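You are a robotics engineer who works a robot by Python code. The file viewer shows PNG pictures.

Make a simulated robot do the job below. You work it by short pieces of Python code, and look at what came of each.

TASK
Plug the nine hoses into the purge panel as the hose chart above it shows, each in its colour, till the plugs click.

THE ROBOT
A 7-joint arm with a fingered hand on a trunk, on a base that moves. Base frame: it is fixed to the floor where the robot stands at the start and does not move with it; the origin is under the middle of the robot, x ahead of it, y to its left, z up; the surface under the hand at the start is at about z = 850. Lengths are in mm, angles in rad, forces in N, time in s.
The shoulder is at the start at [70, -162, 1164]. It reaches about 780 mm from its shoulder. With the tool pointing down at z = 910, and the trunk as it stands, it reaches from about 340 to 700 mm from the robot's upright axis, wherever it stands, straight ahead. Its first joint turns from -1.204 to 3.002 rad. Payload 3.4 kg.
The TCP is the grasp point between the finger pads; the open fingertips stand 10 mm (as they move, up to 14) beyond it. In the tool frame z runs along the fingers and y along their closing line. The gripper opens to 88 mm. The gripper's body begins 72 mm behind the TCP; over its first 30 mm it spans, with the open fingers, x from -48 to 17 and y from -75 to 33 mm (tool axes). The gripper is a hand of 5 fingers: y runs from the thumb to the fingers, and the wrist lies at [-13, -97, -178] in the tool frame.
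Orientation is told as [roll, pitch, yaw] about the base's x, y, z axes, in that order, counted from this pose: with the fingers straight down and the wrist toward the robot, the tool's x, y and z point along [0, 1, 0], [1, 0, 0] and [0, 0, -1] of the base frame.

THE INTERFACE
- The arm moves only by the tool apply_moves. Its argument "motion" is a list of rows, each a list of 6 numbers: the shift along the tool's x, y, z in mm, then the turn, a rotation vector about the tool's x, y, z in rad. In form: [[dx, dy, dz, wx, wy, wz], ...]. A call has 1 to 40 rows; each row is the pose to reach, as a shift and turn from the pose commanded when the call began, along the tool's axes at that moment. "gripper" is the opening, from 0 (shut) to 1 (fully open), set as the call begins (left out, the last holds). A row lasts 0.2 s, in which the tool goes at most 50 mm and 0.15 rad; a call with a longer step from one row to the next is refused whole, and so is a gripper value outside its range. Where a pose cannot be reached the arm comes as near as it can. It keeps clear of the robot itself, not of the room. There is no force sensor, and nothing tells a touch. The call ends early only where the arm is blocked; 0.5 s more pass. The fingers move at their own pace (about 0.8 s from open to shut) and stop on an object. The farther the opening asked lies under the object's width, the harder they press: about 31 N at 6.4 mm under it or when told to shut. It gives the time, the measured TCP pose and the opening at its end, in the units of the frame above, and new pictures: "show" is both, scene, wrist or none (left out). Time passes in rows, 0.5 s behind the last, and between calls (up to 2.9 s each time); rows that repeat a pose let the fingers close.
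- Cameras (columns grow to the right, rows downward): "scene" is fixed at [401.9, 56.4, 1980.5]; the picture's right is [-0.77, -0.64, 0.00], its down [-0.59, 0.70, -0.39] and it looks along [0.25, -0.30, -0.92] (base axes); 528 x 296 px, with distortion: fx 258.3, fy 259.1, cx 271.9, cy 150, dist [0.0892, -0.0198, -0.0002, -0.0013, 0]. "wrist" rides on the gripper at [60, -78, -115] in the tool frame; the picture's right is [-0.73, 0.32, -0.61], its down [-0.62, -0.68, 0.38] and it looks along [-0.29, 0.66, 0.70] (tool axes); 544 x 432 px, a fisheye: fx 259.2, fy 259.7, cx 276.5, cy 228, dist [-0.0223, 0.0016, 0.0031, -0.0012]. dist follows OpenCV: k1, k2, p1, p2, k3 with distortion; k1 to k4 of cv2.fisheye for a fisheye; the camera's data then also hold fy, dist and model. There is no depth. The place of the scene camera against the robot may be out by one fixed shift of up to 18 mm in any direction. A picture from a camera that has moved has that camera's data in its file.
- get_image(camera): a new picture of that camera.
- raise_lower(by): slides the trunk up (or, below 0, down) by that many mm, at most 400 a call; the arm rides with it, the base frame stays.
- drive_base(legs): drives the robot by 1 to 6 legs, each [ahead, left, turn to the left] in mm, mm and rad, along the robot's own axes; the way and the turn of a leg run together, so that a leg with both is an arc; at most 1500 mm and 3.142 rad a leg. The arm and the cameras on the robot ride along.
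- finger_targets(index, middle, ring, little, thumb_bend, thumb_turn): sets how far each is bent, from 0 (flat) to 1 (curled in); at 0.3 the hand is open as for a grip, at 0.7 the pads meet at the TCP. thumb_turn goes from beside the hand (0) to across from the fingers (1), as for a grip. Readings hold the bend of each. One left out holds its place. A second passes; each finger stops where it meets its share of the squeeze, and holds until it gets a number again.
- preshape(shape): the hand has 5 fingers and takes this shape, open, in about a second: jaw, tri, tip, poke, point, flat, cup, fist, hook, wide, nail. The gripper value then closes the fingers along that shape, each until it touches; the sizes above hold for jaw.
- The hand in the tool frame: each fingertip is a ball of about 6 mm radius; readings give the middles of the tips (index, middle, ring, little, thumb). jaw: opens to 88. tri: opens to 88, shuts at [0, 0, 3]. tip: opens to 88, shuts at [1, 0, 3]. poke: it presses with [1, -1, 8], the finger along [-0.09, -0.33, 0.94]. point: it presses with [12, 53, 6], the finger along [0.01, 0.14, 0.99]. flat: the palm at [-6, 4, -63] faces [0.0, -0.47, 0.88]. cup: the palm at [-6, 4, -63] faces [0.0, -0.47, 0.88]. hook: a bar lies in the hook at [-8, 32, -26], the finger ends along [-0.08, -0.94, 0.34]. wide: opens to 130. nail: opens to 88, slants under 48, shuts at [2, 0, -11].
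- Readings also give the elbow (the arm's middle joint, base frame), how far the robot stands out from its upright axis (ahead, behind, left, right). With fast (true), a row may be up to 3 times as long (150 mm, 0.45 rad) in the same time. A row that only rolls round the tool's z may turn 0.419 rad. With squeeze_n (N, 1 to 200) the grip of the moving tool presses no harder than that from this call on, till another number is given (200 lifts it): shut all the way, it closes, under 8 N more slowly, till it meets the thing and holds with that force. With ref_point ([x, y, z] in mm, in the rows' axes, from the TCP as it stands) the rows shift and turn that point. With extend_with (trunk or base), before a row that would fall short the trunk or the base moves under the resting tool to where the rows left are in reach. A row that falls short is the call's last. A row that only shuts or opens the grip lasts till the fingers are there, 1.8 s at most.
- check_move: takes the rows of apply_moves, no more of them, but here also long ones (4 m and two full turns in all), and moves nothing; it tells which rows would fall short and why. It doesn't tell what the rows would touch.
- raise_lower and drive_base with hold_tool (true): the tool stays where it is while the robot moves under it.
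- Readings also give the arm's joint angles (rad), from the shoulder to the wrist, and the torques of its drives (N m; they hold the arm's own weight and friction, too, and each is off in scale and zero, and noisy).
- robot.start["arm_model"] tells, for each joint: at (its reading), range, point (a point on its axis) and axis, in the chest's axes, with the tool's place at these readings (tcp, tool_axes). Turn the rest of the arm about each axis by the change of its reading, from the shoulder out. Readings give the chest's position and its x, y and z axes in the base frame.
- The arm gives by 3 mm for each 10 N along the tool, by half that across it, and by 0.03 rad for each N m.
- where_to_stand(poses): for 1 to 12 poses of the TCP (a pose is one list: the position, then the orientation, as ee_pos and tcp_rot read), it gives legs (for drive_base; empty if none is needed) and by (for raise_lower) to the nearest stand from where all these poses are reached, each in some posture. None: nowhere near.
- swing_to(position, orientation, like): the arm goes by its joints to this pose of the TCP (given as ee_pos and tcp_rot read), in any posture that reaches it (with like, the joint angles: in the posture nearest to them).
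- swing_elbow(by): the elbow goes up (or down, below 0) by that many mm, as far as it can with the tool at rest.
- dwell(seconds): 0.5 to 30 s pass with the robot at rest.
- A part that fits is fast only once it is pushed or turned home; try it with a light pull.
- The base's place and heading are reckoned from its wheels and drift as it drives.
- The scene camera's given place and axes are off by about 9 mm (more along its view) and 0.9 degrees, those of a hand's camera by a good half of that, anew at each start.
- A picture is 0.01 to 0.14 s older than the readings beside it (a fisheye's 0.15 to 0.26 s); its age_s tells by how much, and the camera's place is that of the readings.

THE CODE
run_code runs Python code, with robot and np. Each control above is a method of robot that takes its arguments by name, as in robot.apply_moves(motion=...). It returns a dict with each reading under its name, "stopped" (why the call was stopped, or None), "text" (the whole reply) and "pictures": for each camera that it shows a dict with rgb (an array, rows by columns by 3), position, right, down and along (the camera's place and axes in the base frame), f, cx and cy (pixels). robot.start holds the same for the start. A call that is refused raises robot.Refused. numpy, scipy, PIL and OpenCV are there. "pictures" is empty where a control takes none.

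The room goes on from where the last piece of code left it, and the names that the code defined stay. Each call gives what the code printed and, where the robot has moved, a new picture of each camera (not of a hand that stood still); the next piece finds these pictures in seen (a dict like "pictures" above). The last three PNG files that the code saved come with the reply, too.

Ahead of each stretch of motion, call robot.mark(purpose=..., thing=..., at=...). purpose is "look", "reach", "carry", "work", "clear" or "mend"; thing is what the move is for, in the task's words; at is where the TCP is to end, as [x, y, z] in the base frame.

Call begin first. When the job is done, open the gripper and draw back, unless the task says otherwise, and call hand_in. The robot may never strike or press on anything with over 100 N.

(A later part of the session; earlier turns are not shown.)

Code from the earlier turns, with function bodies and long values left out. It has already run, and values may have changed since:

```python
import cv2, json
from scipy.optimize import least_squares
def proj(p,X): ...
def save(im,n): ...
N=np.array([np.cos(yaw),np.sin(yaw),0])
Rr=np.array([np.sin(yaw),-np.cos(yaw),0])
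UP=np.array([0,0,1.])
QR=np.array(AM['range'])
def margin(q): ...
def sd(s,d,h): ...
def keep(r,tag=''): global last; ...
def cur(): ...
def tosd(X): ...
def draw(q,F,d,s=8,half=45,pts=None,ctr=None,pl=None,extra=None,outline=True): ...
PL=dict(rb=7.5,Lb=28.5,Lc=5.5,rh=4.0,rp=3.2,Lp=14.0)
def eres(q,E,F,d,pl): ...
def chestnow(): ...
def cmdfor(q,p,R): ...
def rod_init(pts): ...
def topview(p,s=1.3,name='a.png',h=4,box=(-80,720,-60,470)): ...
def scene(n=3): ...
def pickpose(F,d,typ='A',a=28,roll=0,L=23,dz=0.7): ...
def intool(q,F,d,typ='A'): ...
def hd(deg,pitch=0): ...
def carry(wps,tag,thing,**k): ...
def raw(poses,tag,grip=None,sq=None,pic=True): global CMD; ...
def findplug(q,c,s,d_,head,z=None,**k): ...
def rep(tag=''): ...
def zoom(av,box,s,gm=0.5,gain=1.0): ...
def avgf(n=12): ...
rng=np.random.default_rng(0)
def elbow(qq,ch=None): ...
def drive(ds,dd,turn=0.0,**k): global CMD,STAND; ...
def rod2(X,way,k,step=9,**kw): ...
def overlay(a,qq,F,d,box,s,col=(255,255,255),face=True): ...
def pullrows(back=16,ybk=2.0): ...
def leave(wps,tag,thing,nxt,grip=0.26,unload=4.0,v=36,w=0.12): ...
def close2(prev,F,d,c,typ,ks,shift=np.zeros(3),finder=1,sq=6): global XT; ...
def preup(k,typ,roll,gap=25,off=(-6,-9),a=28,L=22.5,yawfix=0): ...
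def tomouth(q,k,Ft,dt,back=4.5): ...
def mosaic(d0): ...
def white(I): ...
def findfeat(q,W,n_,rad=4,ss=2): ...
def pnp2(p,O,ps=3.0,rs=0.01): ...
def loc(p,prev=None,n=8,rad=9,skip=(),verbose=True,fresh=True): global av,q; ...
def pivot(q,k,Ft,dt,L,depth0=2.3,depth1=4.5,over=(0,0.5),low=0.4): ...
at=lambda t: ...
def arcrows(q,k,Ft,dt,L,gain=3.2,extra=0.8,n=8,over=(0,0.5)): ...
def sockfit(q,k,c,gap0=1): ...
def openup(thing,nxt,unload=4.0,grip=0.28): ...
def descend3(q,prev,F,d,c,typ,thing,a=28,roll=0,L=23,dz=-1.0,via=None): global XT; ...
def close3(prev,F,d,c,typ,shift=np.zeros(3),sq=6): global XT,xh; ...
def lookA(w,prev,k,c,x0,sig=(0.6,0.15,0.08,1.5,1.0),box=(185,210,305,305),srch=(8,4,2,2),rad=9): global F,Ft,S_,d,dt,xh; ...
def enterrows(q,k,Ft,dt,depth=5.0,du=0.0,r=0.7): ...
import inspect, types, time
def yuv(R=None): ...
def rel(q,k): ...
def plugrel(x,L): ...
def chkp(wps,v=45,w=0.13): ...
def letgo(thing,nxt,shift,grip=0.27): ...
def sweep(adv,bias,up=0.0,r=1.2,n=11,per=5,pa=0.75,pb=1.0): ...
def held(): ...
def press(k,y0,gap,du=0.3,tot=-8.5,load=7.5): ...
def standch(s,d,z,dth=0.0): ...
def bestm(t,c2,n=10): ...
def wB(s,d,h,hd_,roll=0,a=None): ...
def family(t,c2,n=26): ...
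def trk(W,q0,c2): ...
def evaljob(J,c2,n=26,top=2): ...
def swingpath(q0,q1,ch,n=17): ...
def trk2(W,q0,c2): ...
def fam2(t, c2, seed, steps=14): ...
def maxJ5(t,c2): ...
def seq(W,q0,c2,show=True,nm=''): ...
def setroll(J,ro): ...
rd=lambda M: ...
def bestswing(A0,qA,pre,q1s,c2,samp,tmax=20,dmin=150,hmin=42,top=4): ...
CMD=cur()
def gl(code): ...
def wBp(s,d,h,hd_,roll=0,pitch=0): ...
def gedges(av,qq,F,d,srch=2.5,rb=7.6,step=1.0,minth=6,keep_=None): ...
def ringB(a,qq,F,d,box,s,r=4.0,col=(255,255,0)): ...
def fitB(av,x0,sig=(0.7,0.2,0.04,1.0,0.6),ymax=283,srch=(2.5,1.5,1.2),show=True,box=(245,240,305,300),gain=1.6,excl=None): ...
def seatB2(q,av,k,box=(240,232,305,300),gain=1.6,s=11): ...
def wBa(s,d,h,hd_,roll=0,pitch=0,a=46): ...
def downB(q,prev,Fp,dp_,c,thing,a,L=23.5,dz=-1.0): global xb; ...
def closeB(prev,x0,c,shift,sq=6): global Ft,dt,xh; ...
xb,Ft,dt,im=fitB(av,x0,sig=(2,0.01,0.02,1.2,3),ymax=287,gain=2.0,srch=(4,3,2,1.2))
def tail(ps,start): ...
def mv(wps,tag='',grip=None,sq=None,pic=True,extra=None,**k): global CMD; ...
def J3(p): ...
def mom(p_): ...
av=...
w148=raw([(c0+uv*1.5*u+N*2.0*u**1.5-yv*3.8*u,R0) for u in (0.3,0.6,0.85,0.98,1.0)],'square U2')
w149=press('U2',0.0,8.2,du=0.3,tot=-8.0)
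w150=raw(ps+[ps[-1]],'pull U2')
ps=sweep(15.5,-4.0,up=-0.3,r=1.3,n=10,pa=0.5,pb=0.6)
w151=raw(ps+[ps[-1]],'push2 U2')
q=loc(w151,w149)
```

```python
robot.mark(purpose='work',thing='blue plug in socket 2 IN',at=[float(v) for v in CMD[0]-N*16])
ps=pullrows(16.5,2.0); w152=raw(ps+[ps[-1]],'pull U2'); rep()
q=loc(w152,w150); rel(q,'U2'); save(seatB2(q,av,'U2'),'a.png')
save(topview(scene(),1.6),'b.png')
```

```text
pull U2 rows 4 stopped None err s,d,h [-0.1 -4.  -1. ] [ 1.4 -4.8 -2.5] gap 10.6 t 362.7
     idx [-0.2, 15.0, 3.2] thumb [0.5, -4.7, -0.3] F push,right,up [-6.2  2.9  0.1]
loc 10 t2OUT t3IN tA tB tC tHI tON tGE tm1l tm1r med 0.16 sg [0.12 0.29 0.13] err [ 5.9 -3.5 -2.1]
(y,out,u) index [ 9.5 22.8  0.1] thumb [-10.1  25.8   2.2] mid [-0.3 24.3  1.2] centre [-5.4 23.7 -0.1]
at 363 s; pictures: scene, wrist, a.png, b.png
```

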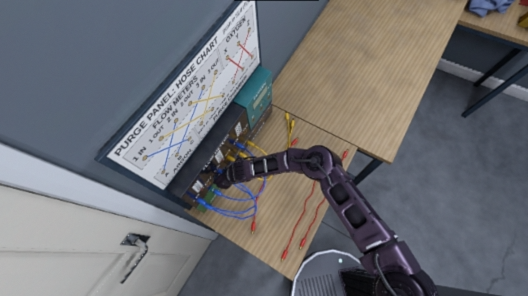

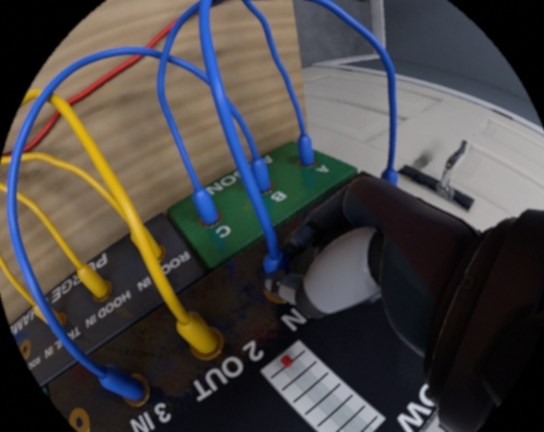

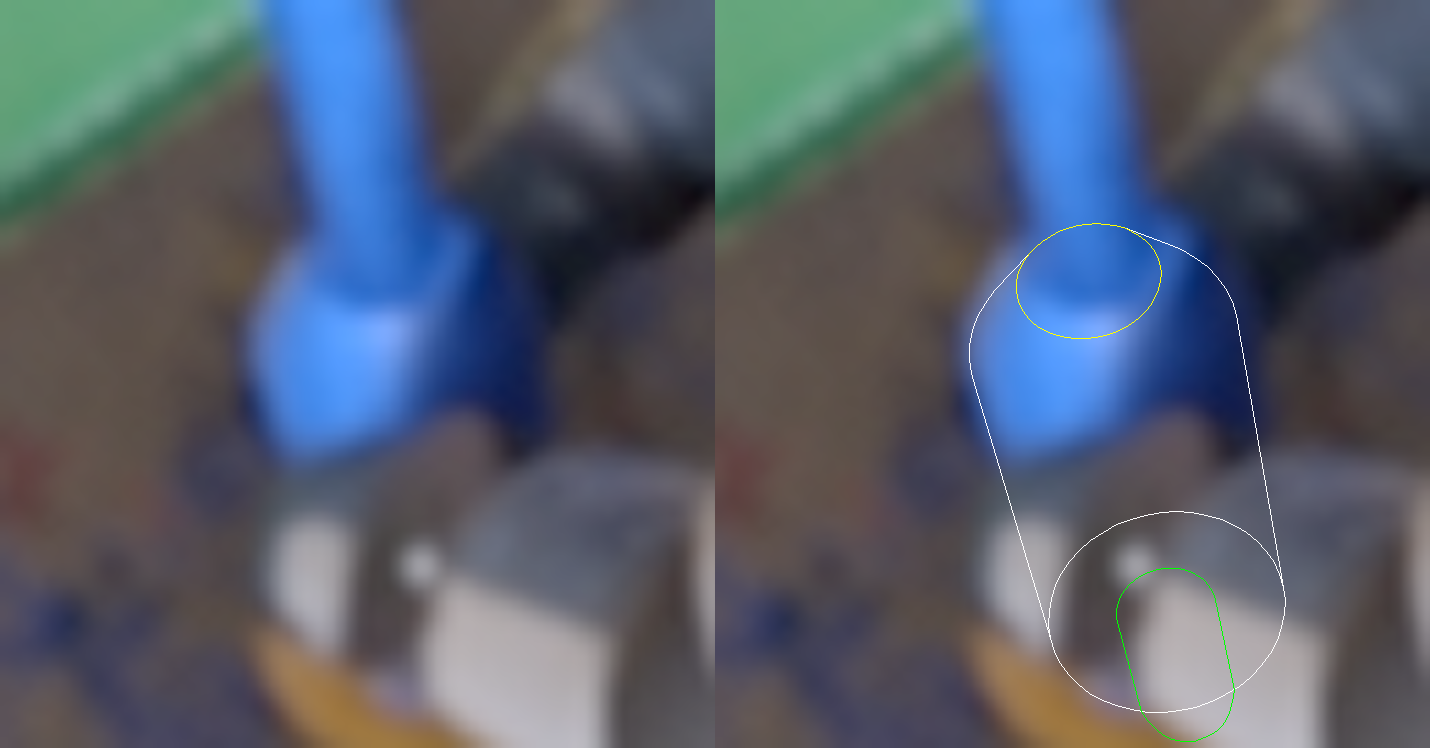

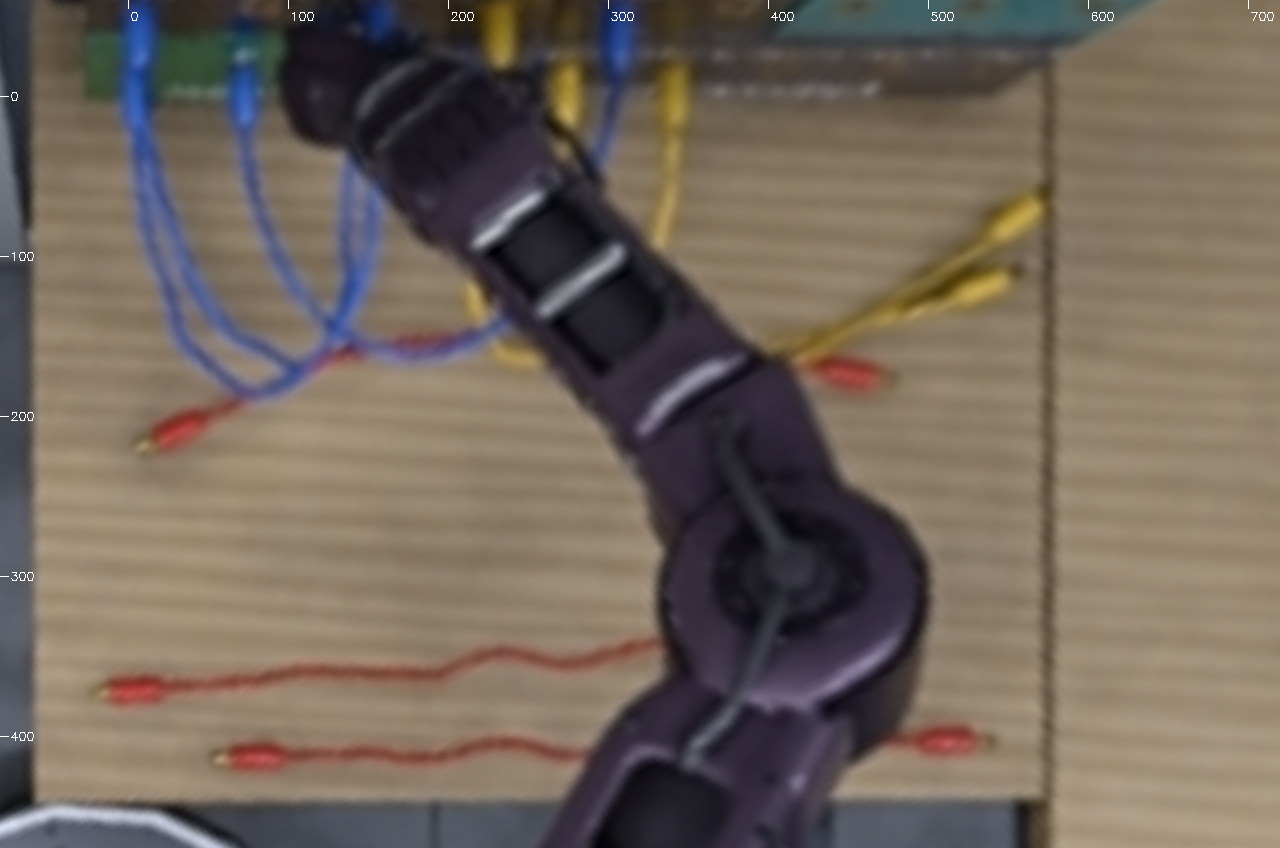

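```python
yv,uv=yuv(); sh=N*5+yv*4.0; c0,R0=CMD[0]+sh,CMD[1].copy()
ret0=(c0+uv*26-N*16,R0)
def Y1(a=45,ro=-18): return [wBa(*j,a) for j in [(549,79,8,-60,0,0),(532,92,52,-60,0,2),(425,180,125,-55,0.4*ro,10),(280,190,180,-35,ro,16),(140,140,205,-12,ro,12),(72,72,182,-2,ro,3),(62,48,161,0,0.7*ro,0),(64.5,14,163,0,0.7*ro,0)]]
def Y2(a=45,ro=-15): return [wBa(*j,a) for j in [(527,118,8,-75,0,0),(515,120,52,-73,0,2),(440,115,150,-50,0.5*ro,8),(350,85,195,-14,ro,8),(325,62,175,-2,ro,2),(320,48,161,0,0.7*ro,0),(322.5,14,163,0,0.7*ro,0)]]
def R1(a=45,ro=-8): return [wBa(*j,a) for j in [(445,171,8,-100,0,0),(455,180,48,-100,0,0),(520,250,80,-90,0,0),(460,170,95,-45,ro,0),(392,85,75,-6,ro,0),(385,48,58,0,ro,0),(387,14,58,0,ro,0)]]
def chain(st,show=False,r1=-18,r2=-15):
    c3=standch(*st); Rs=wBa(215,250,min(330,110+1388-st[2]),-45,-15)
    qs_,m=trk2([(c0,R0),ret0,Rs],last['joint angles'],chestnow())
    if qs_ is None: return None
    Rs=(Rs[0]+c3[0]-chestnow()[0],Rs[1]); out=[]; qq=qs_
    y1,y2,r1_=Y1(ro=r1),Y2(ro=r2),R1()
    for nm,W in (('reach y1',[Rs,wBa(545,82,50,-60),y1[0]]),('y1',y1),('reach y2',[y1[-1],wBa(90,100,215,-8,r1),wBa(380,170,190,-55,-8),wBa(524,120,50,-75),y2[0]]),('y2',y2),('reach r1',[y2[-1],wBa(345,90,205,-15,r2),wBa(440,172,50,-98),r1_[0]]),('r1',r1_)):
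        sc,Q_,s_=trk(W,qq,c3); out.append((round(float(sc),2),round(float(np.abs(Q_[:,5]).min()),2)))
        if show: print('  ',nm,out[-1],round(s_,2),Q_[0].round(2),Q_[-1].round(2),elbow(Q_[-1],c3))
        if sc==-1: break
        qq=Q_[-1]
    return out
t0=time.time()
for s_ in (70,130,190):
    for d_ in (715,770):
        for z in (1170,1240,1310):
            print((s_,d_,z),chain((s_,d_,z)))
print(time.time()-t0)
```

```text
(70, 715, 1170) [(0.07, 0.03), (-1.0, 0.03)]
(70, 715, 1240) [(-1.0, 0.05)]
(70, 715, 1310) [(-1.0, 0.43)]
(70, 770, 1170) [(0.07, 0.01), (0.18, 0.05), (0.15, 0.44), (0.15, 0.44), (0.18, 0.71), (-1.0, 0.01)]
(70, 770, 1240) [(-1.0, 0.0)]
(70, 770, 1310) [(-1.0, 0.34)]
(130, 715, 1170) [(0.07, 0.28), (-1.0, 0.28)]
(130, 715, 1240) [(-0.19, 0.29), (-1.0, 0.48)]
(130, 715, 1310) [(0.31, 0.53), (0.01, 0.52), (0.24, 0.52), (0.4, 0.0), (0.13, 0.1), (0.0, 0.53)]
(130, 770, 1170) [(0.07, 0.15), (0.08, 0.15), (0.15, 0.61), (0.38, 0.47), (0.05, 0.7), (0.08, 0.03)]
(130, 770, 1240) [(0.14, 0.22), (0.1, 0.34), (0.29, 0.55), (0.34, 0.01), (0.15, 0.04), (-1.0, 0.19)]
(130, 770, 1310) [(-1.0, 0.3)]
(190, 715, 1170) [(0.07, 0.49), (-1.0, 0.49)]
(190, 715, 1240) [(0.16, 0.53), (-1.0, 0.57)]
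(190, 715, 1310) [(0.31, 0.62), (-1.0, 0.62)]
(190, 770, 1170) [(0.07, 0.37), (0.0, 0.36), (0.06, 0.4), (0.36, 0.03), (0.04, 0.03), (0.15, 0.06)]
(190, 770, 1240) [(0.16, 0.4), (-0.64, 0.08), (0.02, 0.08), (0.43, 0.03), (-0.18, 0.04), (0.02, 0.07)]
(190, 770, 1310) [(0.31, 0.36), (0.0, 0.36), (0.3, 0.47), (-0.11, 0.22), (0.05, 0.28), (-1.0, 0.27)]
12.177273511886597
at 363 s; pictures: none, as the robot has not moved
```

```python
for st in ((130,770,1240),(130,740,1270),(160,770,1270),(110,740,1240)):
    for r1,r2 in ((-18,-15),(-30,-30)):
        print(st,r1,r2); chain(st,True,r1,r2)
```

```text
(130, 770, 1240) -18 -15
   reach y1 (0.14, 0.22) 0.49 [ 1.    2.05 -1.82  2.35  0.1  -0.92  0.69] [ 0.88  1.41 -2.25  0.82 -0.98 -0.35  2.58] [401. 381. 332.]
   y1 (0.1, 0.34) 0.7 [ 0.88  1.41 -2.25  0.82 -0.98 -0.35  2.58] [ 1.03  1.1  -1.    1.29  1.17 -0.77 -1.02] [305. 328. 322.]
   reach y2 (0.29, 0.55) 0.28 [ 1.03  1.1  -1.    1.29  1.17 -0.77 -1.02] [ 0.97  1.53 -2.1   1.21 -0.02 -0.55  1.58] [420. 393. 359.]
   y2 (0.34, 0.01) 0.46 [ 0.97  1.53 -2.1   1.21 -0.02 -0.55  1.58] [-0.63  1.86 -0.24  1.06  0.29  0.55  0.42] [380. 362. 442.]
   reach r1 (0.15, 0.04) 0.48 [-0.63  1.86 -0.24  1.06  0.29  0.55  0.42] [ 0.46  1.47 -1.32  1.51  0.44 -1.21  1.34] [411. 387. 343.]
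   r1 (-1.0, 0.19) 9 [ 0.46  1.47 -1.32  1.51  0.44 -1.21  1.34] [-1.15  1.78 -0.12  0.97 -2.21 -0.72  3.  ] [387. 362. 390.]
(130, 770, 1240) -30 -30
   reach y1 (0.14, 0.22) 0.49 [ 1.    2.05 -1.82  2.35  0.1  -0.92  0.69] [ 0.88  1.41 -2.25  0.82 -0.98 -0.35  2.58] [401. 381. 332.]
   y1 (-1.0, 0.33) 9 [ 0.88  1.41 -2.25  0.82 -0.98 -0.35  2.58] [ 0.3   1.57 -0.56  2.25  0.5  -1.41 -0.03] [417. 388. 385.]
(130, 740, 1270) -18 -15
   reach y1 (0.22, 0.35) 0.31 [ 0.9   1.95 -1.85  2.29 -0.04 -0.94  0.86] [ 0.71  1.39 -2.18  0.89 -0.85 -0.47  2.51] [403. 355. 352.]
   y1 (0.09, 0.47) 0.46 [ 0.71  1.39 -2.18  0.89 -0.85 -0.47  2.51] [ 1.06  1.18 -1.22  1.44  1.07 -0.65 -0.78] [324. 303. 361.]
   reach y2 (0.29, 0.64) 0.27 [ 1.06  1.18 -1.22  1.44  1.07 -0.65 -0.78] [ 0.89  1.49 -2.17  1.25 -0.14 -0.64  1.81] [415. 360. 379.]
   y2 (0.39, 0.08) 0.32 [ 0.89  1.49 -2.17  1.25 -0.14 -0.64  1.81] [ 0.29  1.66 -0.86  1.23 -0.38  0.44  0.78] [425. 366. 432.]
   reach r1 (0.13, 0.0) 0.32 [ 0.29  1.66 -0.86  1.23 -0.38  0.44  0.78] [ 0.24  1.43 -1.18  1.55  0.37 -1.24  1.45] [413. 362. 357.]
   r1 (-1.0, 0.49) 9 [ 0.24  1.43 -1.18  1.55  0.37 -1.24  1.45] [ 1.23  1.33 -2.57  0.74 -2.18 -0.8   3.  ] [375. 329. 369.]
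(130, 740, 1270) -30 -30
   reach y1 (0.22, 0.35) 0.31 [ 0.9   1.95 -1.85  2.29 -0.04 -0.94  0.86] [ 0.71  1.39 -2.18  0.89 -0.85 -0.47  2.51] [403. 355. 352.]
   y1 (0.0, 0.14) 0.57 [ 0.71  1.39 -2.18  0.89 -0.85 -0.47  2.51] [-1.07  2.36  0.2   1.42  0.91 -0.14  0.15] [224. 284. 504.]
   reach y2 (0.08, 0.14) 0.32 [-1.07  2.36  0.2   1.42  0.91 -0.14  0.15] [ 0.31  1.5  -1.53  1.25 -0.13 -0.63  1.73] [423. 368. 375.]
   y2 (0.49, 0.02) 0.29 [ 0.31  1.5  -1.53  1.25 -0.13 -0.63  1.73] [-0.45  1.87 -0.41  1.31  0.03  0.27  0.53] [389. 341. 483.]
   reach r1 (0.13, 0.07) 0.29 [-0.45  1.87 -0.41  1.31  0.03  0.27  0.53] [ 0.05  1.42 -0.96  1.55  0.35 -1.25  1.42] [417. 368. 352.]
   r1 (-1.0, 0.54) 9 [ 0.05  1.42 -0.96  1.55  0.35 -1.25  1.42] [ 1.23  1.33 -2.57  0.74 -2.18 -0.8   3.  ] [375. 329. 369.]
(160, 770, 1270) -18 -15
   reach y1 (0.22, 0.35) 0.31 [ 0.9   1.95 -1.85  2.29 -0.04 -0.94  0.86] [ 0.74  1.35 -2.07  0.83 -0.77 -0.37  2.34] [421. 378. 343.]
   y1 (0.06, 0.37) 0.52 [ 0.74  1.35 -2.07  0.83 -0.77 -0.37  2.34] [ 1.22  1.04 -1.37  1.21  1.19 -0.61 -0.89] [310. 317. 364.]
   reach y2 (0.31, 0.61) 0.3 [ 1.22  1.04 -1.37  1.21  1.19 -0.61 -0.89] [ 0.91  1.43 -2.09  1.19  0.   -0.62  1.64] [431. 379. 369.]
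   y2 (0.28, 0.09) 0.48 [ 0.91  1.43 -2.09  1.19  0.   -0.62  1.64] [-0.87  1.93 -0.13  1.1   0.59  0.49  0.21] [387. 347. 467.]
   reach r1 (0.08, 0.01) 0.53 [-0.87  1.93 -0.13  1.1   0.59  0.49  0.21] [ 0.48  1.35 -1.32  1.45  0.41 -1.26  1.35] [423. 380. 342.]
   r1 (-1.0, 0.26) 9 [ 0.48  1.35 -1.32  1.45  0.41 -1.26  1.35] [ 1.36  1.35 -2.57  0.88 -2.27 -0.67  3.  ] [407. 359. 381.]
(160, 770, 1270) -30 -30
   reach y1 (0.22, 0.35) 0.31 [ 0.9   1.95 -1.85  2.29 -0.04 -0.94  0.86] [ 0.74  1.35 -2.07  0.83 -0.77 -0.37  2.34] [421. 378. 343.]
   y1 (-1.0, 0.05) 9 [ 0.74  1.35 -2.07  0.83 -0.77 -0.37  2.34] [-1.15  2.57  0.05  1.22  0.83  0.05  0.46] [194. 315. 501.]
(110, 740, 1240) -18 -15
   reach y1 (-0.28, 0.18) 1.08 [ 1.    2.05 -1.82  2.35  0.1  -0.92  0.69] [ 0.97  1.47 -2.43  0.93 -0.96 -0.45  2.6 ] [393. 359. 345.]
   y1 (0.08, 0.4) 0.58 [ 0.97  1.47 -2.43  0.93 -0.96 -0.45  2.6 ] [ 0.87  1.2  -0.87  1.49  1.1  -0.79 -0.91] [320. 313. 321.]
   reach y2 (0.28, 0.58) 0.34 [ 0.87  1.2  -0.87  1.49  1.1  -0.79 -0.91] [ 1.03  1.6  -2.23  1.29 -0.14 -0.58  1.72] [414. 376. 370.]
   y2 (0.33, 0.0) 0.26 [ 1.03  1.6  -2.23  1.29 -0.14 -0.58  1.72] [ 0.27  1.73 -0.86  1.21 -0.28  0.51  0.73] [408. 371. 424.]
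   reach r1 (0.18, 0.05) 0.31 [ 0.27  1.73 -0.86  1.21 -0.28  0.51  0.73] [ 0.32  1.55 -1.28  1.62  0.41 -1.19  1.46] [402. 365. 361.]
   r1 (-1.0, 0.43) 9 [ 0.32  1.55 -1.28  1.62  0.41 -1.19  1.46] [-1.15  1.77 -0.16  0.93 -2.2  -0.77  3.  ] [370. 335. 388.]
(110, 740, 1240) -30 -30
   reach y1 (-0.28, 0.18) 1.08 [ 1.    2.05 -1.82  2.35  0.1  -0.92  0.69] [ 0.97  1.47 -2.43  0.93 -0.96 -0.45  2.6 ] [393. 359. 345.]
   y1 (0.0, 0.4) 0.56 [ 0.97  1.47 -2.43  0.93 -0.96 -0.45  2.6 ] [ 0.92  1.14 -0.87  1.47  1.   -0.96 -0.93] [303. 306. 316.]
   reach y2 (0.06, 0.58) 0.4 [ 0.92  1.14 -0.87  1.47  1.   -0.96 -0.93] [ 1.11  1.6  -2.31  1.29 -0.14 -0.58  1.71] [415. 377. 369.]
   y2 (0.26, 0.09) 0.28 [ 1.11  1.6  -2.31  1.29 -0.14 -0.58  1.71] [-0.48  2.03 -0.6   1.3   0.62  0.41  0.12] [345. 337. 490.]
   reach r1 (0.18, 0.01) 0.27 [-0.48  2.03 -0.6   1.3   0.62  0.41  0.12] [ 0.42  1.55 -1.39  1.62  0.41 -1.19  1.47] [402. 364. 361.]
   r1 (-1.0, 0.37) 9 [ 0.42  1.55 -1.39  1.62  0.41 -1.19  1.47] [-1.15  1.77 -0.16  0.93 -2.2  -0.77  3.  ] [370. 335. 388.]
at 363 s; pictures: none, as the robot has not moved
```

```python
def optim(mk,lo,hi,seed,q0,c3,momf=None,tmax=35,m6min=0.3,scmin=0.12):
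    R2=[]; t0=time.time(); lo,hi,seed=map(lambda a:np.array(a,float),(lo,hi,seed)); first=True
    while time.time()-t0<tmax:
        p_=seed if first else np.clip((sorted(R2,key=lambda r:r[0])[rng.integers(min(3,len(R2)))][1] if R2 else seed)+(hi-lo)*rng.choice([0.08,0.2])*rng.normal(size=len(lo)),lo,hi); first=False
        sc,Q_,s_=trk(mk(p_),q0,c3)
        if sc==-1: continue
        m6=np.abs(Q_[:,5]).min(); mg=min(margin(a) for a in Q_); pen=12*max(0,s_-0.36)+12*max(0,m6min-m6)+25*max(0,scmin-mg)
        if R2 and len(R2)>3 and pen>sorted(r[0] for r in R2)[2]-(3.5 if momf else 0): continue
        mm=momf(p_) if momf else -mg; R2.append((mm+pen,p_,Q_,s_,m6,mm,mg))
    R2.sort(key=lambda r:r[0]); print(len(R2))
    for r in R2[:2]: print(round(r[0],1),r[1].round().tolist(),r[2][-1].round(2),'step,J6,mom,margin',np.round(r[3:],2))
    return R2
ST3=(120,755,1265); c3=standch(*ST3); aP=45
Rs=wBa(215,250,235,-45,-15); qs_,m=trk2([(c0,R0),ret0,Rs],last['joint angles'],chestnow()); Rs3=(Rs[0]+c3[0]-chestnow()[0],Rs[1]); print(tosd(Rs3[0]).round(),m)
Qa=seq([Rs3,wBa(480,130,95,-55,-5),wBa(545,82,48,-60),wBa(549,79,8,-60)],qs_,c3,nm='reach')
PY=np.array([549,79.]); hY=-60
def wy1(p): return [(PY[0]-15,PY[1]+13,50,hY+p[0],0,2),(420,p[1],p[2],p[3],p[4],p[5]),(275,p[6],p[7],p[8],p[9],p[10]),(135,p[11],p[12],p[13],p[14],p[15]),(70,70,182,-2,0.5*(p[14]+p[16]),3),(60,48,163,0,p[16],0),(64.5,14,163,0,p[16],0)]
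mk1=lambda p:[wBa(PY[0],PY[1],8,hY,0,0,aP)]+[wBa(*j,aP) for j in wy1(p)]
Xr=rod_init(np.array([[569,68],[500,112],[410,160],[330,158],[275,110],[259,55],[258,0]]))
def mom1(p):
    Xs,M=rod2(Xr,[(PY[0],PY[1],7.4,hY,0)]+[j[:4]+(j[5],) for j in wy1(p)[:-1]],'L4',step=20,ell=120,mu=0.35,mp=60); return np.linalg.norm(M,axis=1).max()
lo1=[-5,150,100,-70,-25,0,170,150,-50,-30,0,125,185,-22,-30,0,-20]; hi1=[8,210,170,-35,5,20,220,215,-15,5,24,175,225,-2,-5,18,-8]; seed1=[0,180,125,-55,-7,10,190,180,-35,-18,16,140,205,-12,-18,12,-13]
RY1=optim(mk1,lo1,hi1,seed1,Qa[-1],c3,mom1,tmax=45)
```

```text
[357. 257. 117.] 0.20391880362033898
   reach 0.16 end [0.68, 1.34, -2.18, 0.75, -0.95, -0.43, 2.66] step 0.64 |J6|min 0.31 worst joint 4 [386. 368. 334.]
56
5.5 [8.0, 166.0, 128.0, -46.0, 0.0, 2.0, 195.0, 189.0, -33.0, -18.0, 13.0, 128.0, 185.0, -20.0, -6.0, 15.0, -8.0] [ 0.84  1.15 -0.88  1.36  1.17 -0.66 -0.98] step,J6,mom,margin [0.33 0.43 5.47 0.14]
5.5 [8.0, 164.0, 128.0, -46.0, 2.0, 2.0, 194.0, 188.0, -35.0, -16.0, 11.0, 125.0, 185.0, -21.0, -11.0, 14.0, -8.0] [ 0.84  1.15 -0.87  1.36  1.17 -0.66 -0.99] step,J6,mom,margin [0.3  0.43 5.47 0.15]
at 363 s; pictures: none, as the robot has not moved
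```

```python
letgo('blue plug in socket 2 IN',Rs[0],sh)
mv([ret0,Rs],'retreat',pic=False,v=40,w=0.12)
pre=wBa(545,82,48,-60,0,0,aP)
robot.mark(purpose='reach',thing='yellow hose from HOOD IN, free plug',at=[float(v) for v in pre[0]])
cs=tosd(np.array(last['chest position'])); drive(ST3[0]-cs[0],ST3[1]-cs[1])
r=keep(robot.raise_lower(by=float(ST3[2]-last['chest position'][2])),'lower'); CMD=cur(); print(r['stopped'],r['chest position'],tosd(CMD[0]).round())
wps=[wBa(480,135,92,-55,-5,0,aP),pre]
r=chkp(wps+[wBa(549,79,8,-60,0,0,aP)])
```

```text
open rows 2 stopped None err s,d,h [-1.6 -0.3  0.8] None gap 23.1 t 363.8
retreat rows 10 stopped None err [-0.1 -0.3  1.3] 0.001 q [0.904, 1.967, -1.831, 2.306, -0.003, -0.93, 0.831] t 367.0
drive [ -98.82 -106.81    0.  ] None [24.9, -148.7, 0.896] [118. 756. 537.] 369.0
None [24.4, -149.2, 1266.7] [353. 252. 118.]
8 every row is in reach
fingertips at the last pose, as now bent (base frame): [[779.0, -448.0, 856.0], [746.0, -442.0, 892.0], [747.0, -447.0, 907.0], [749.0, -450.0, 918.0], [751.0, -470.0, 858.0]]
at 371 s; pictures: scene, wrist
```

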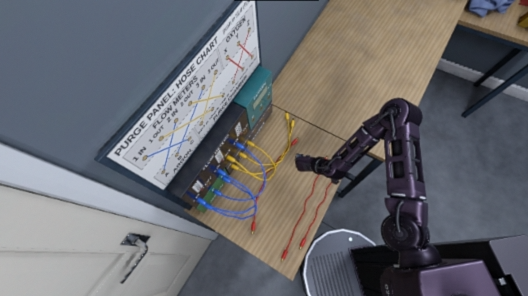

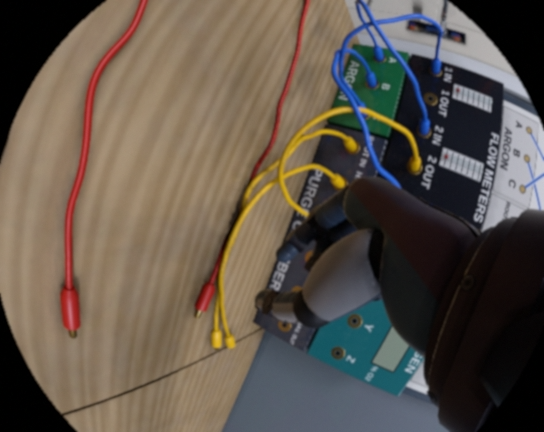

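```python
av=avgf(8); save(zoom(av,(180,90,440,360),4,0.7,1.3),'b.png')
w153=carry(wps,'pre y1R','yellow hose from HOOD IN, free plug',purpose='reach',v=40,w=0.12); FREE=last
q=loc(w153,None,rad=14)
F,d,E=findplug(q,'y',569,68,-60,srch=(10,5,3,2))
save(draw(q,F,d,s=6,half=65,pts=E[:,:2]),'a.png')
```

```text
pre y1R rows 11 stopped None err [ 2.1  1.3 -2.8] 0.007 q [1.246, 1.518, -2.573, 0.984, -0.916, -0.382, 2.44] t 374.1
loc 11 tX tY tRO tHO tCHA tMBER tdl U6 U7 L6 L7 med 0.2 sg [0.55 1.05 0.53] err [ 8.3  5.2 -5.8]
plug face [566.4  67.6   7.4] head -52.9 rb 7.66 84 0.23 [0.18 0.15 0.01]
at 374 s; pictures: scene, wrist, b.png, a.png
```

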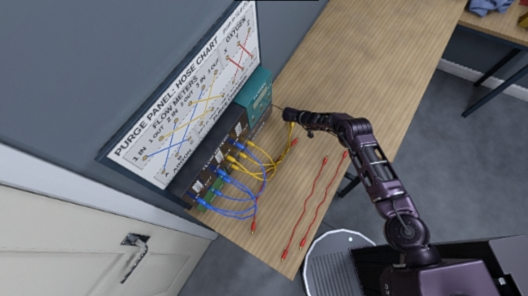

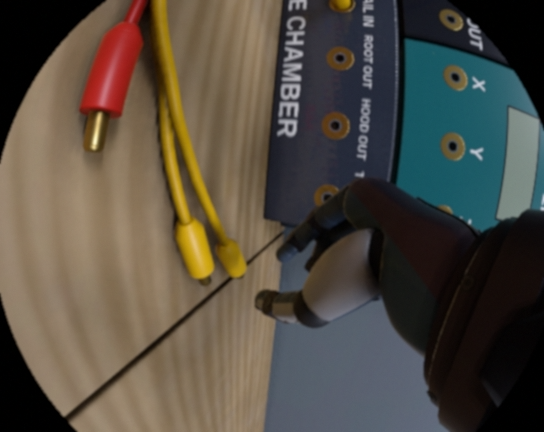

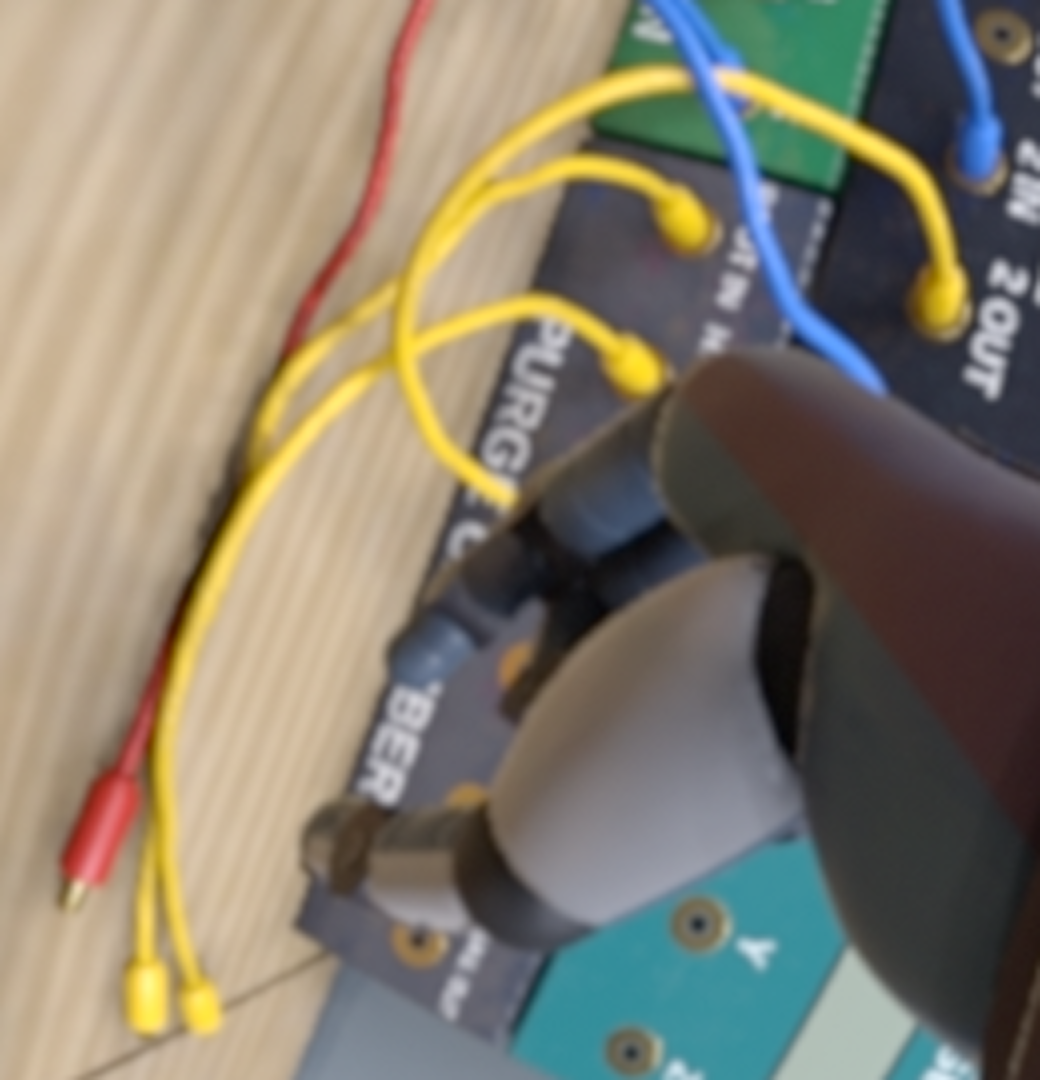

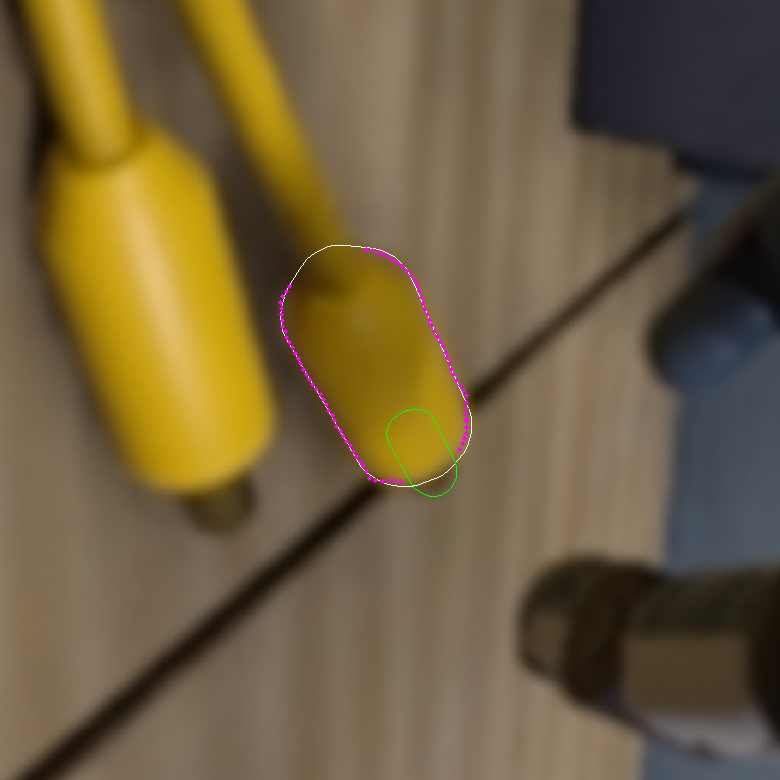

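```python
print(last['text'])
def fitfree(q,av,F0,head,pitch=0,ymax=999,excl=None,srch=(3,2,1.2),box=None,gain=1.4,sp=0.06):
    def model(x):
        d=hd(x[2],x[3]); return sd(x[0],x[1],7.4+max(0,28*np.sin(np.radians(x[3])))+x[5]),d,dict(PL,rb=x[4])
    s0=tosd(F0); x0=np.array([s0[0],s0[1],head,pitch,7.6,0.]); x=x0.copy()
    for sr in srch:
        F,d,pl=model(x); hp=proj(q,np.array([F-d*34,F-d*50])); tp=proj(q,np.array([F,F+d*14]))
        def kp(p_):
            for h_,r_ in ((hp,7.0),):
                v=h_[1]-h_[0]; tt=np.clip((p_-h_[0])@v/(v@v),0,1)
                if np.linalg.norm(p_-h_[0]-v*tt)<r_: return False
            return np.linalg.norm(p_-tp[1])>7 and p_[1]<ymax and not(excl and excl(p_))
        E=gedges(av,q,F,d,sr,x[4],keep_=kp)
        r=least_squares(lambda x:np.r_[eres(q,E,*model(x))/0.4,(x-x0)/[15,15,20,np.degrees(sp),0.3,0.3]],x,loss='soft_l1',x_scale='jac'); x=r.x
    print('face',x[:2].round(1),'head %.1f pitch %.1f rb %.2f'%tuple(x[2:5]),len(E),np.sqrt(np.diag(np.linalg.pinv(r.jac.T@r.jac)))[:4].round(1))
    F,d,_=model(x); c_=proj(q,F-d*14)[0].astype(int); box=(c_[0]-35,c_[1]-35,c_[0]+35,c_[1]+35); b=ringB(overlay(zoom(av,box,10,0.6,gain),q,F,d,box,10),q,F,d,box,10)
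    for p_ in E: cv2.circle(b,tuple(((p_[:2]-box[:2]+0.5)*10).astype(int).tolist()),2,(255,0,255),-1)
    return F,d,b
Fy1,dy1,im1=fitfree(q,av,F,-54)
F2,d2,_=findplug(q,'y',546,113,-75,srch=(8,5,3,2)); Fy2,dy2,im2=fitfree(q,av,F2,np.degrees(np.arctan2(d2@-Rr,d2@N)))
Fr1,dr1,_=findplug(q,'r',466,175,-100,srch=(12,6,3,2))
save(np.hstack([im1,im2]),'a.png')
```

```text
clock: 374.1
ee_pos: [760.1, -453.9, 897.0]
tcp_rot: [-0.782, 0.005, 0.702]
finger_gap: 23.0
shape: tip
bend: [0.58, 0.93, 0.95, 0.96, 0.58, 1.0]
fingertips: [[0.3, 18.4, 4.0], [-6.4, -3.9, -40.1], [-21.8, -5.2, -47.4], [-30.9, -7.3, -52.1], [0.0, -17.9, 2.8]]
joint angles: [1.246, 1.518, -2.573, 0.984, -0.916, -0.382, 2.44]
joint torques: [2.98, 5.71, 1.97, -2.59, 0.1, -0.26, -0.09]
elbow: [448.3, -366.5, 1236.3]
joints allow a turn about the tool's z of: [2.094, 0.0]
trunk travel left (down, up): [-751.0, 189.0]
robot x, y, heading: [24.9, -148.8, 0.896]
stands out: [266.0, 261.0, 261.0, 784.0]
chest position: [25.4, -149.3, 1265.5]
chest axes: [[0.6249, 0.7807, 0.0003], [-0.7807, 0.6249, 0.003], [0.0021, -0.0021, 1.0]]
face [565.7  67.6] head -51.5 pitch 0.0 rb 7.53 80 [0.3 0.6 0.6 0.7]
plug face [547.2 113.9   7.4] head -67.7 rb 7.74 124 0.12 [0.09 0.09 0.  ]
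face [547.3 113.8] head -66.1 pitch -2.0 rb 7.45 136 [0.3 0.5 0.6 0.6]
plug face [468.4 177.2   7.4] head -100.6 rb 7.77 209 0.51 [0.04 0.04 0.  ]
at 374 s; pictures: a.png
```

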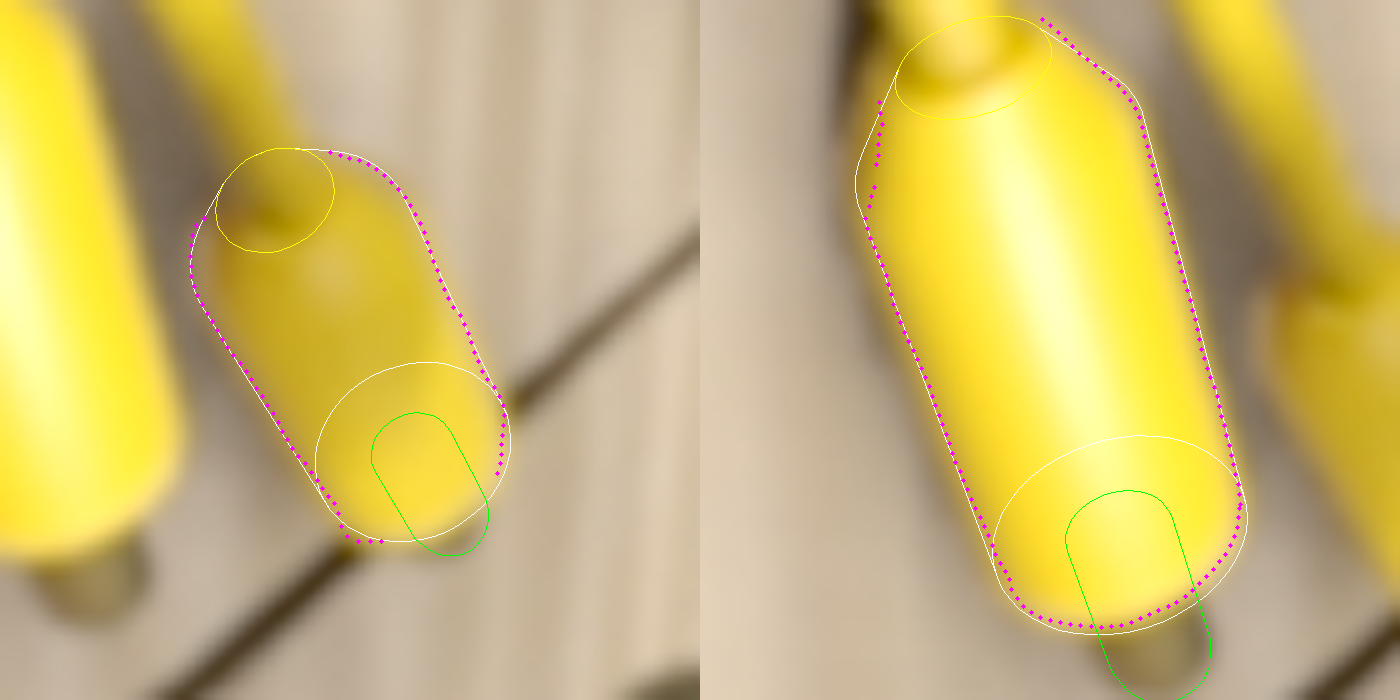

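```python
c3=chestnow(); hY=-53.5; dp_=hd(hY); Fp=(F+Fy1)/2; PY=tosd(Fp-dp_*23)[:2]-[8.3,5.2]; print(PY)
W0=wBa(PY[0],PY[1],13,hY,0,0,aP)
Qd=seq([CMD,W0],np.clip(last['joint angles'],QR[:,0]+0.002,QR[:,1]-0.002),c3,nm='down')
for q0_ in fam2(W0,c3,[0.68,1.34,-2.18,0.85,-0.95,-0.43,2.6],steps=6):
    sc,Q_,s_=trk(mk1(RY1[1][1]),q0_,c3); print(round(sc,2),q0_.round(2),Q_[-1].round(2),round(s_,2),np.abs(Q_[:,5]).min().round(2),elbow(q0_))
sc,Q_,s_=trk(mk1(RY1[1][1]),Qd[-1],c3); print('as is',round(sc,2),Q_[-1].round(2),round(s_,2),np.abs(Q_[:,5]).min().round(2),elbow(Qd[-1]),elbow(np.array(last['joint angles'])))
r=chkp([W0]+mk1(RY1[1][1])[1:])
```

```text
[539.22   76.043]
   down 0.0 end [0.71, 1.35, -2.26, 0.73, -1.19, -0.5, 2.87] step 0.31 |J6|min 0.38 worst joint 3 [385. 368. 336.]
0.14 [ 0.68  1.35 -2.21  0.73 -1.21 -0.49  2.87] [ 0.81  1.14 -0.83  1.37  1.16 -0.67 -1.  ] 0.31 0.48 [386. 369. 336.]
0.15 [ 0.46  1.38 -1.85  0.73 -1.32 -0.43  2.83] [ 0.7   1.09 -0.63  1.37  1.11 -0.75 -1.06] 0.29 0.43 [395. 377. 335.]
0.03 [ 0.22  1.38 -1.48  0.73 -1.42 -0.38  2.8 ] [-1.12  2.16  0.36  1.37  0.01 -0.01  0.94] 0.26 0.01 [401. 385. 332.]
0.03 [-0.01  1.37 -1.12  0.73 -1.54 -0.33  2.79] [-1.12  2.16  0.36  1.37 -0.03 -0.01  0.98] 0.26 0.01 [408. 392. 329.]
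0.03 [-0.21  1.34 -0.77  0.73 -1.7  -0.26  2.8 ] [-1.12  2.16  0.36  1.37 -0.06 -0.01  1.01] 0.33 0.01 [413. 401. 323.]
0.03 [-0.35  1.29 -0.47  0.73 -1.94 -0.2   2.87] [-1.12  2.16  0.36  1.37 -0.07 -0.01  1.02] 0.53 0.01 [418. 411. 315.]
as is 0.13 [ 0.82  1.15 -0.85  1.37  1.17 -0.67 -1.  ] 0.32 0.48 [385. 368. 336.] [408. 377. 383.]
18 every row is in reach
fingertips at the last pose, as now bent (base frame): [[744.0, 48.0, 1008.0], [721.0, 27.0, 1047.0], [726.0, 28.0, 1062.0], [730.0, 29.0, 1072.0], [749.0, 13.0, 1014.0]]
at 374 s; pictures: scene, wrist
```

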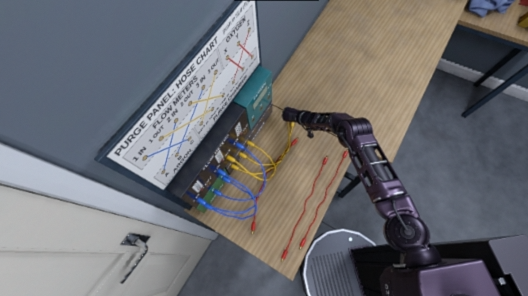

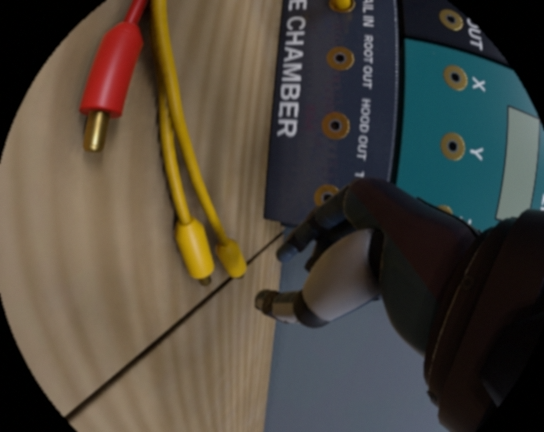

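```python
def downB2(q,prev,Fp,dp_,c,thing,a,L=23,dz=-0.6,enc=0.0):
    global xb
    p,R=pickpose(Fp,dp_,'B',a,0,L,dz); t=cmdfor(q,p,R); t=(t[0]+(cur()[0]-CMD[0])*enc,t[1])
    w=carry([(t[0]+UP*14,t[1]),t],'down',thing,purpose='reach',v=16,w=0.1); rep()
    q2=loc(w,prev,n=8,rad=8); x0=intool(q2,Fp,dp_,'B')
    xb,Ft_,dt_,im=fitB(av,x0,sig=(2,0.01,0.02,1.2,3),ymax=287,gain=2.0,srch=(4,3,2,1.2)); save(im,'a.png'); return w
w154=downB2(q,w153,Fp,dp_,'y','yellow hose from HOOD IN, free plug',aP,L=23,dz=-0.3,enc=1.0)
```

```text
down rows 6 stopped None err [ 2.4  2.5 -0.4] 0.004 q [0.747, 1.344, -2.361, 0.742, -1.134, -0.534, 2.873] t 375.5
     idx [0.3, 18.4, 4.0] thumb [0.0, -17.9, 2.8] F push,right,up [-16.8   6.1 -20.1]
loc 13 tX tY tTI tRO tHO tGE tCHA tMBER tdl U6 U7 L6 L7 med 0.17 sg [0.38 0.98 0.47] err [ 7.6  5.9 -4.8]
in tool y 2.5 tilt 45.0 yaw 0.5 len 23.0 drop -2.0
fitB y 1.5 tilt 45.5 yaw -1.3 len 22.7 drop -0.7 rb 8.42 57 0.32 [0.8 0.7 1.9 1.2 0.4]
at 375 s; pictures: scene, wrist, a.png
```

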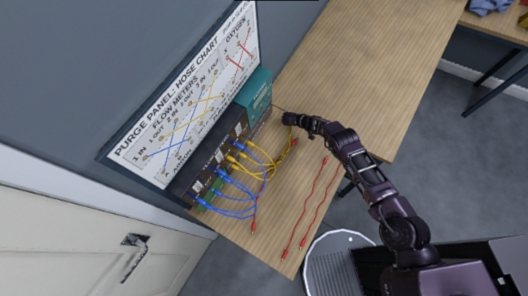

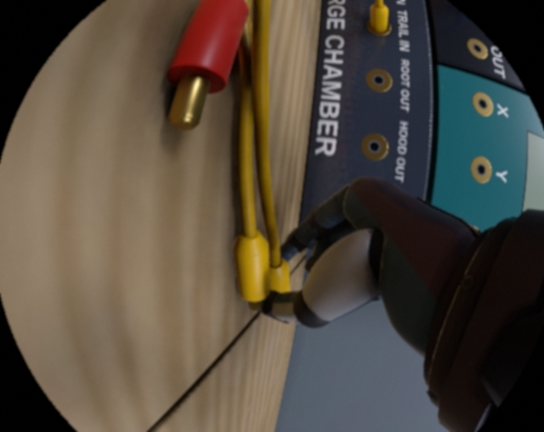

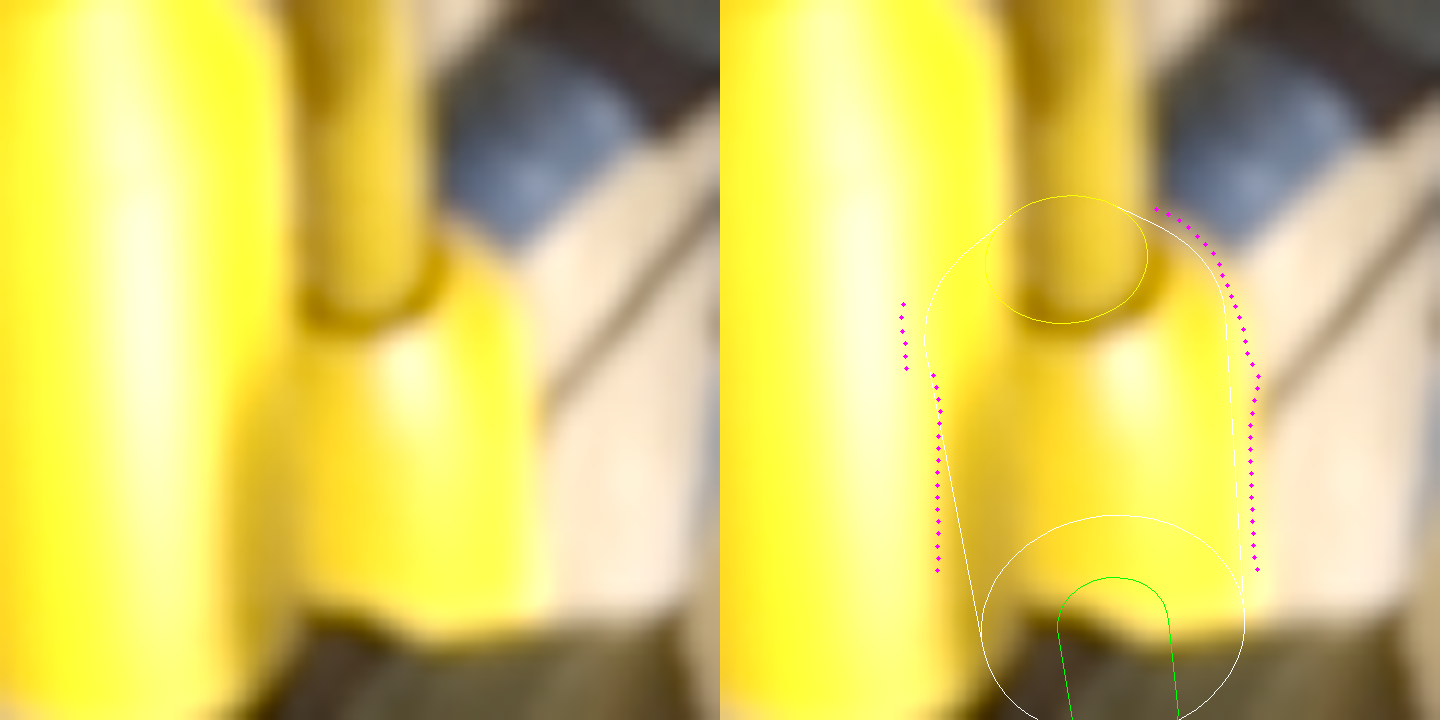

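```python
ex1=lambda p_:p_[0]<277
x0=xb[:5].copy(); x0[4]=-2
def fitB2(av,x0,**k):
    return fitB(av,x0,**k)
xb,Ft,dt,im=fitB(av,x0,sig=(2,0.03,0.02,1.0,3),ymax=287,gain=1.5,srch=(2.5,1.5,1.2),excl=ex1)
t=(CMD[0]+UP*1.2+CMD[1][:,1]*2.4,CMD[1]); w155=raw([t,t],'close',grip=0,sq=6); rep(); q=loc(w155,w154,rad=6)
x0=xb[:5].copy(); x0[4]=-1; x0[0]=-0.6
xh,Ft,dt,im=fitB(av,x0,sig=(1,0.03,0.03,1.0,2),ymax=284,gain=1.5,srch=(2.5,1.5,1.2),excl=ex1); save(im,'a.png')
```

```text
fitB y 1.7 tilt 45.7 yaw -1.1 len 22.6 drop -1.5 rb 7.64 32 0.15 [0.7 0.7 1.1 0.9 0.3]
close rows 2 stopped None err s,d,h [ 0.3  2.1 -1.1] [ 1.2  1.2 -0.9] gap 11.3 t 376.3
     idx [1.0, 9.7, 4.6] thumb [0.7, -14.0, 1.9] F push,right,up [-12.6   3.7 -16.2]
loc 13 tX tY tTI tRO tHO tGE tCHA tMBER tdl U6 U7 L6 L7 med 0.2 sg [0.38 1.   0.47] err [ 7.1  6.1 -4.8]
fitB y -1.5 tilt 45.5 yaw -0.7 len 23.0 drop -0.2 rb 7.60 26 0.17 [0.7 1.  1.7 1.  0.3]
at 376 s; pictures: scene, wrist, a.png
```

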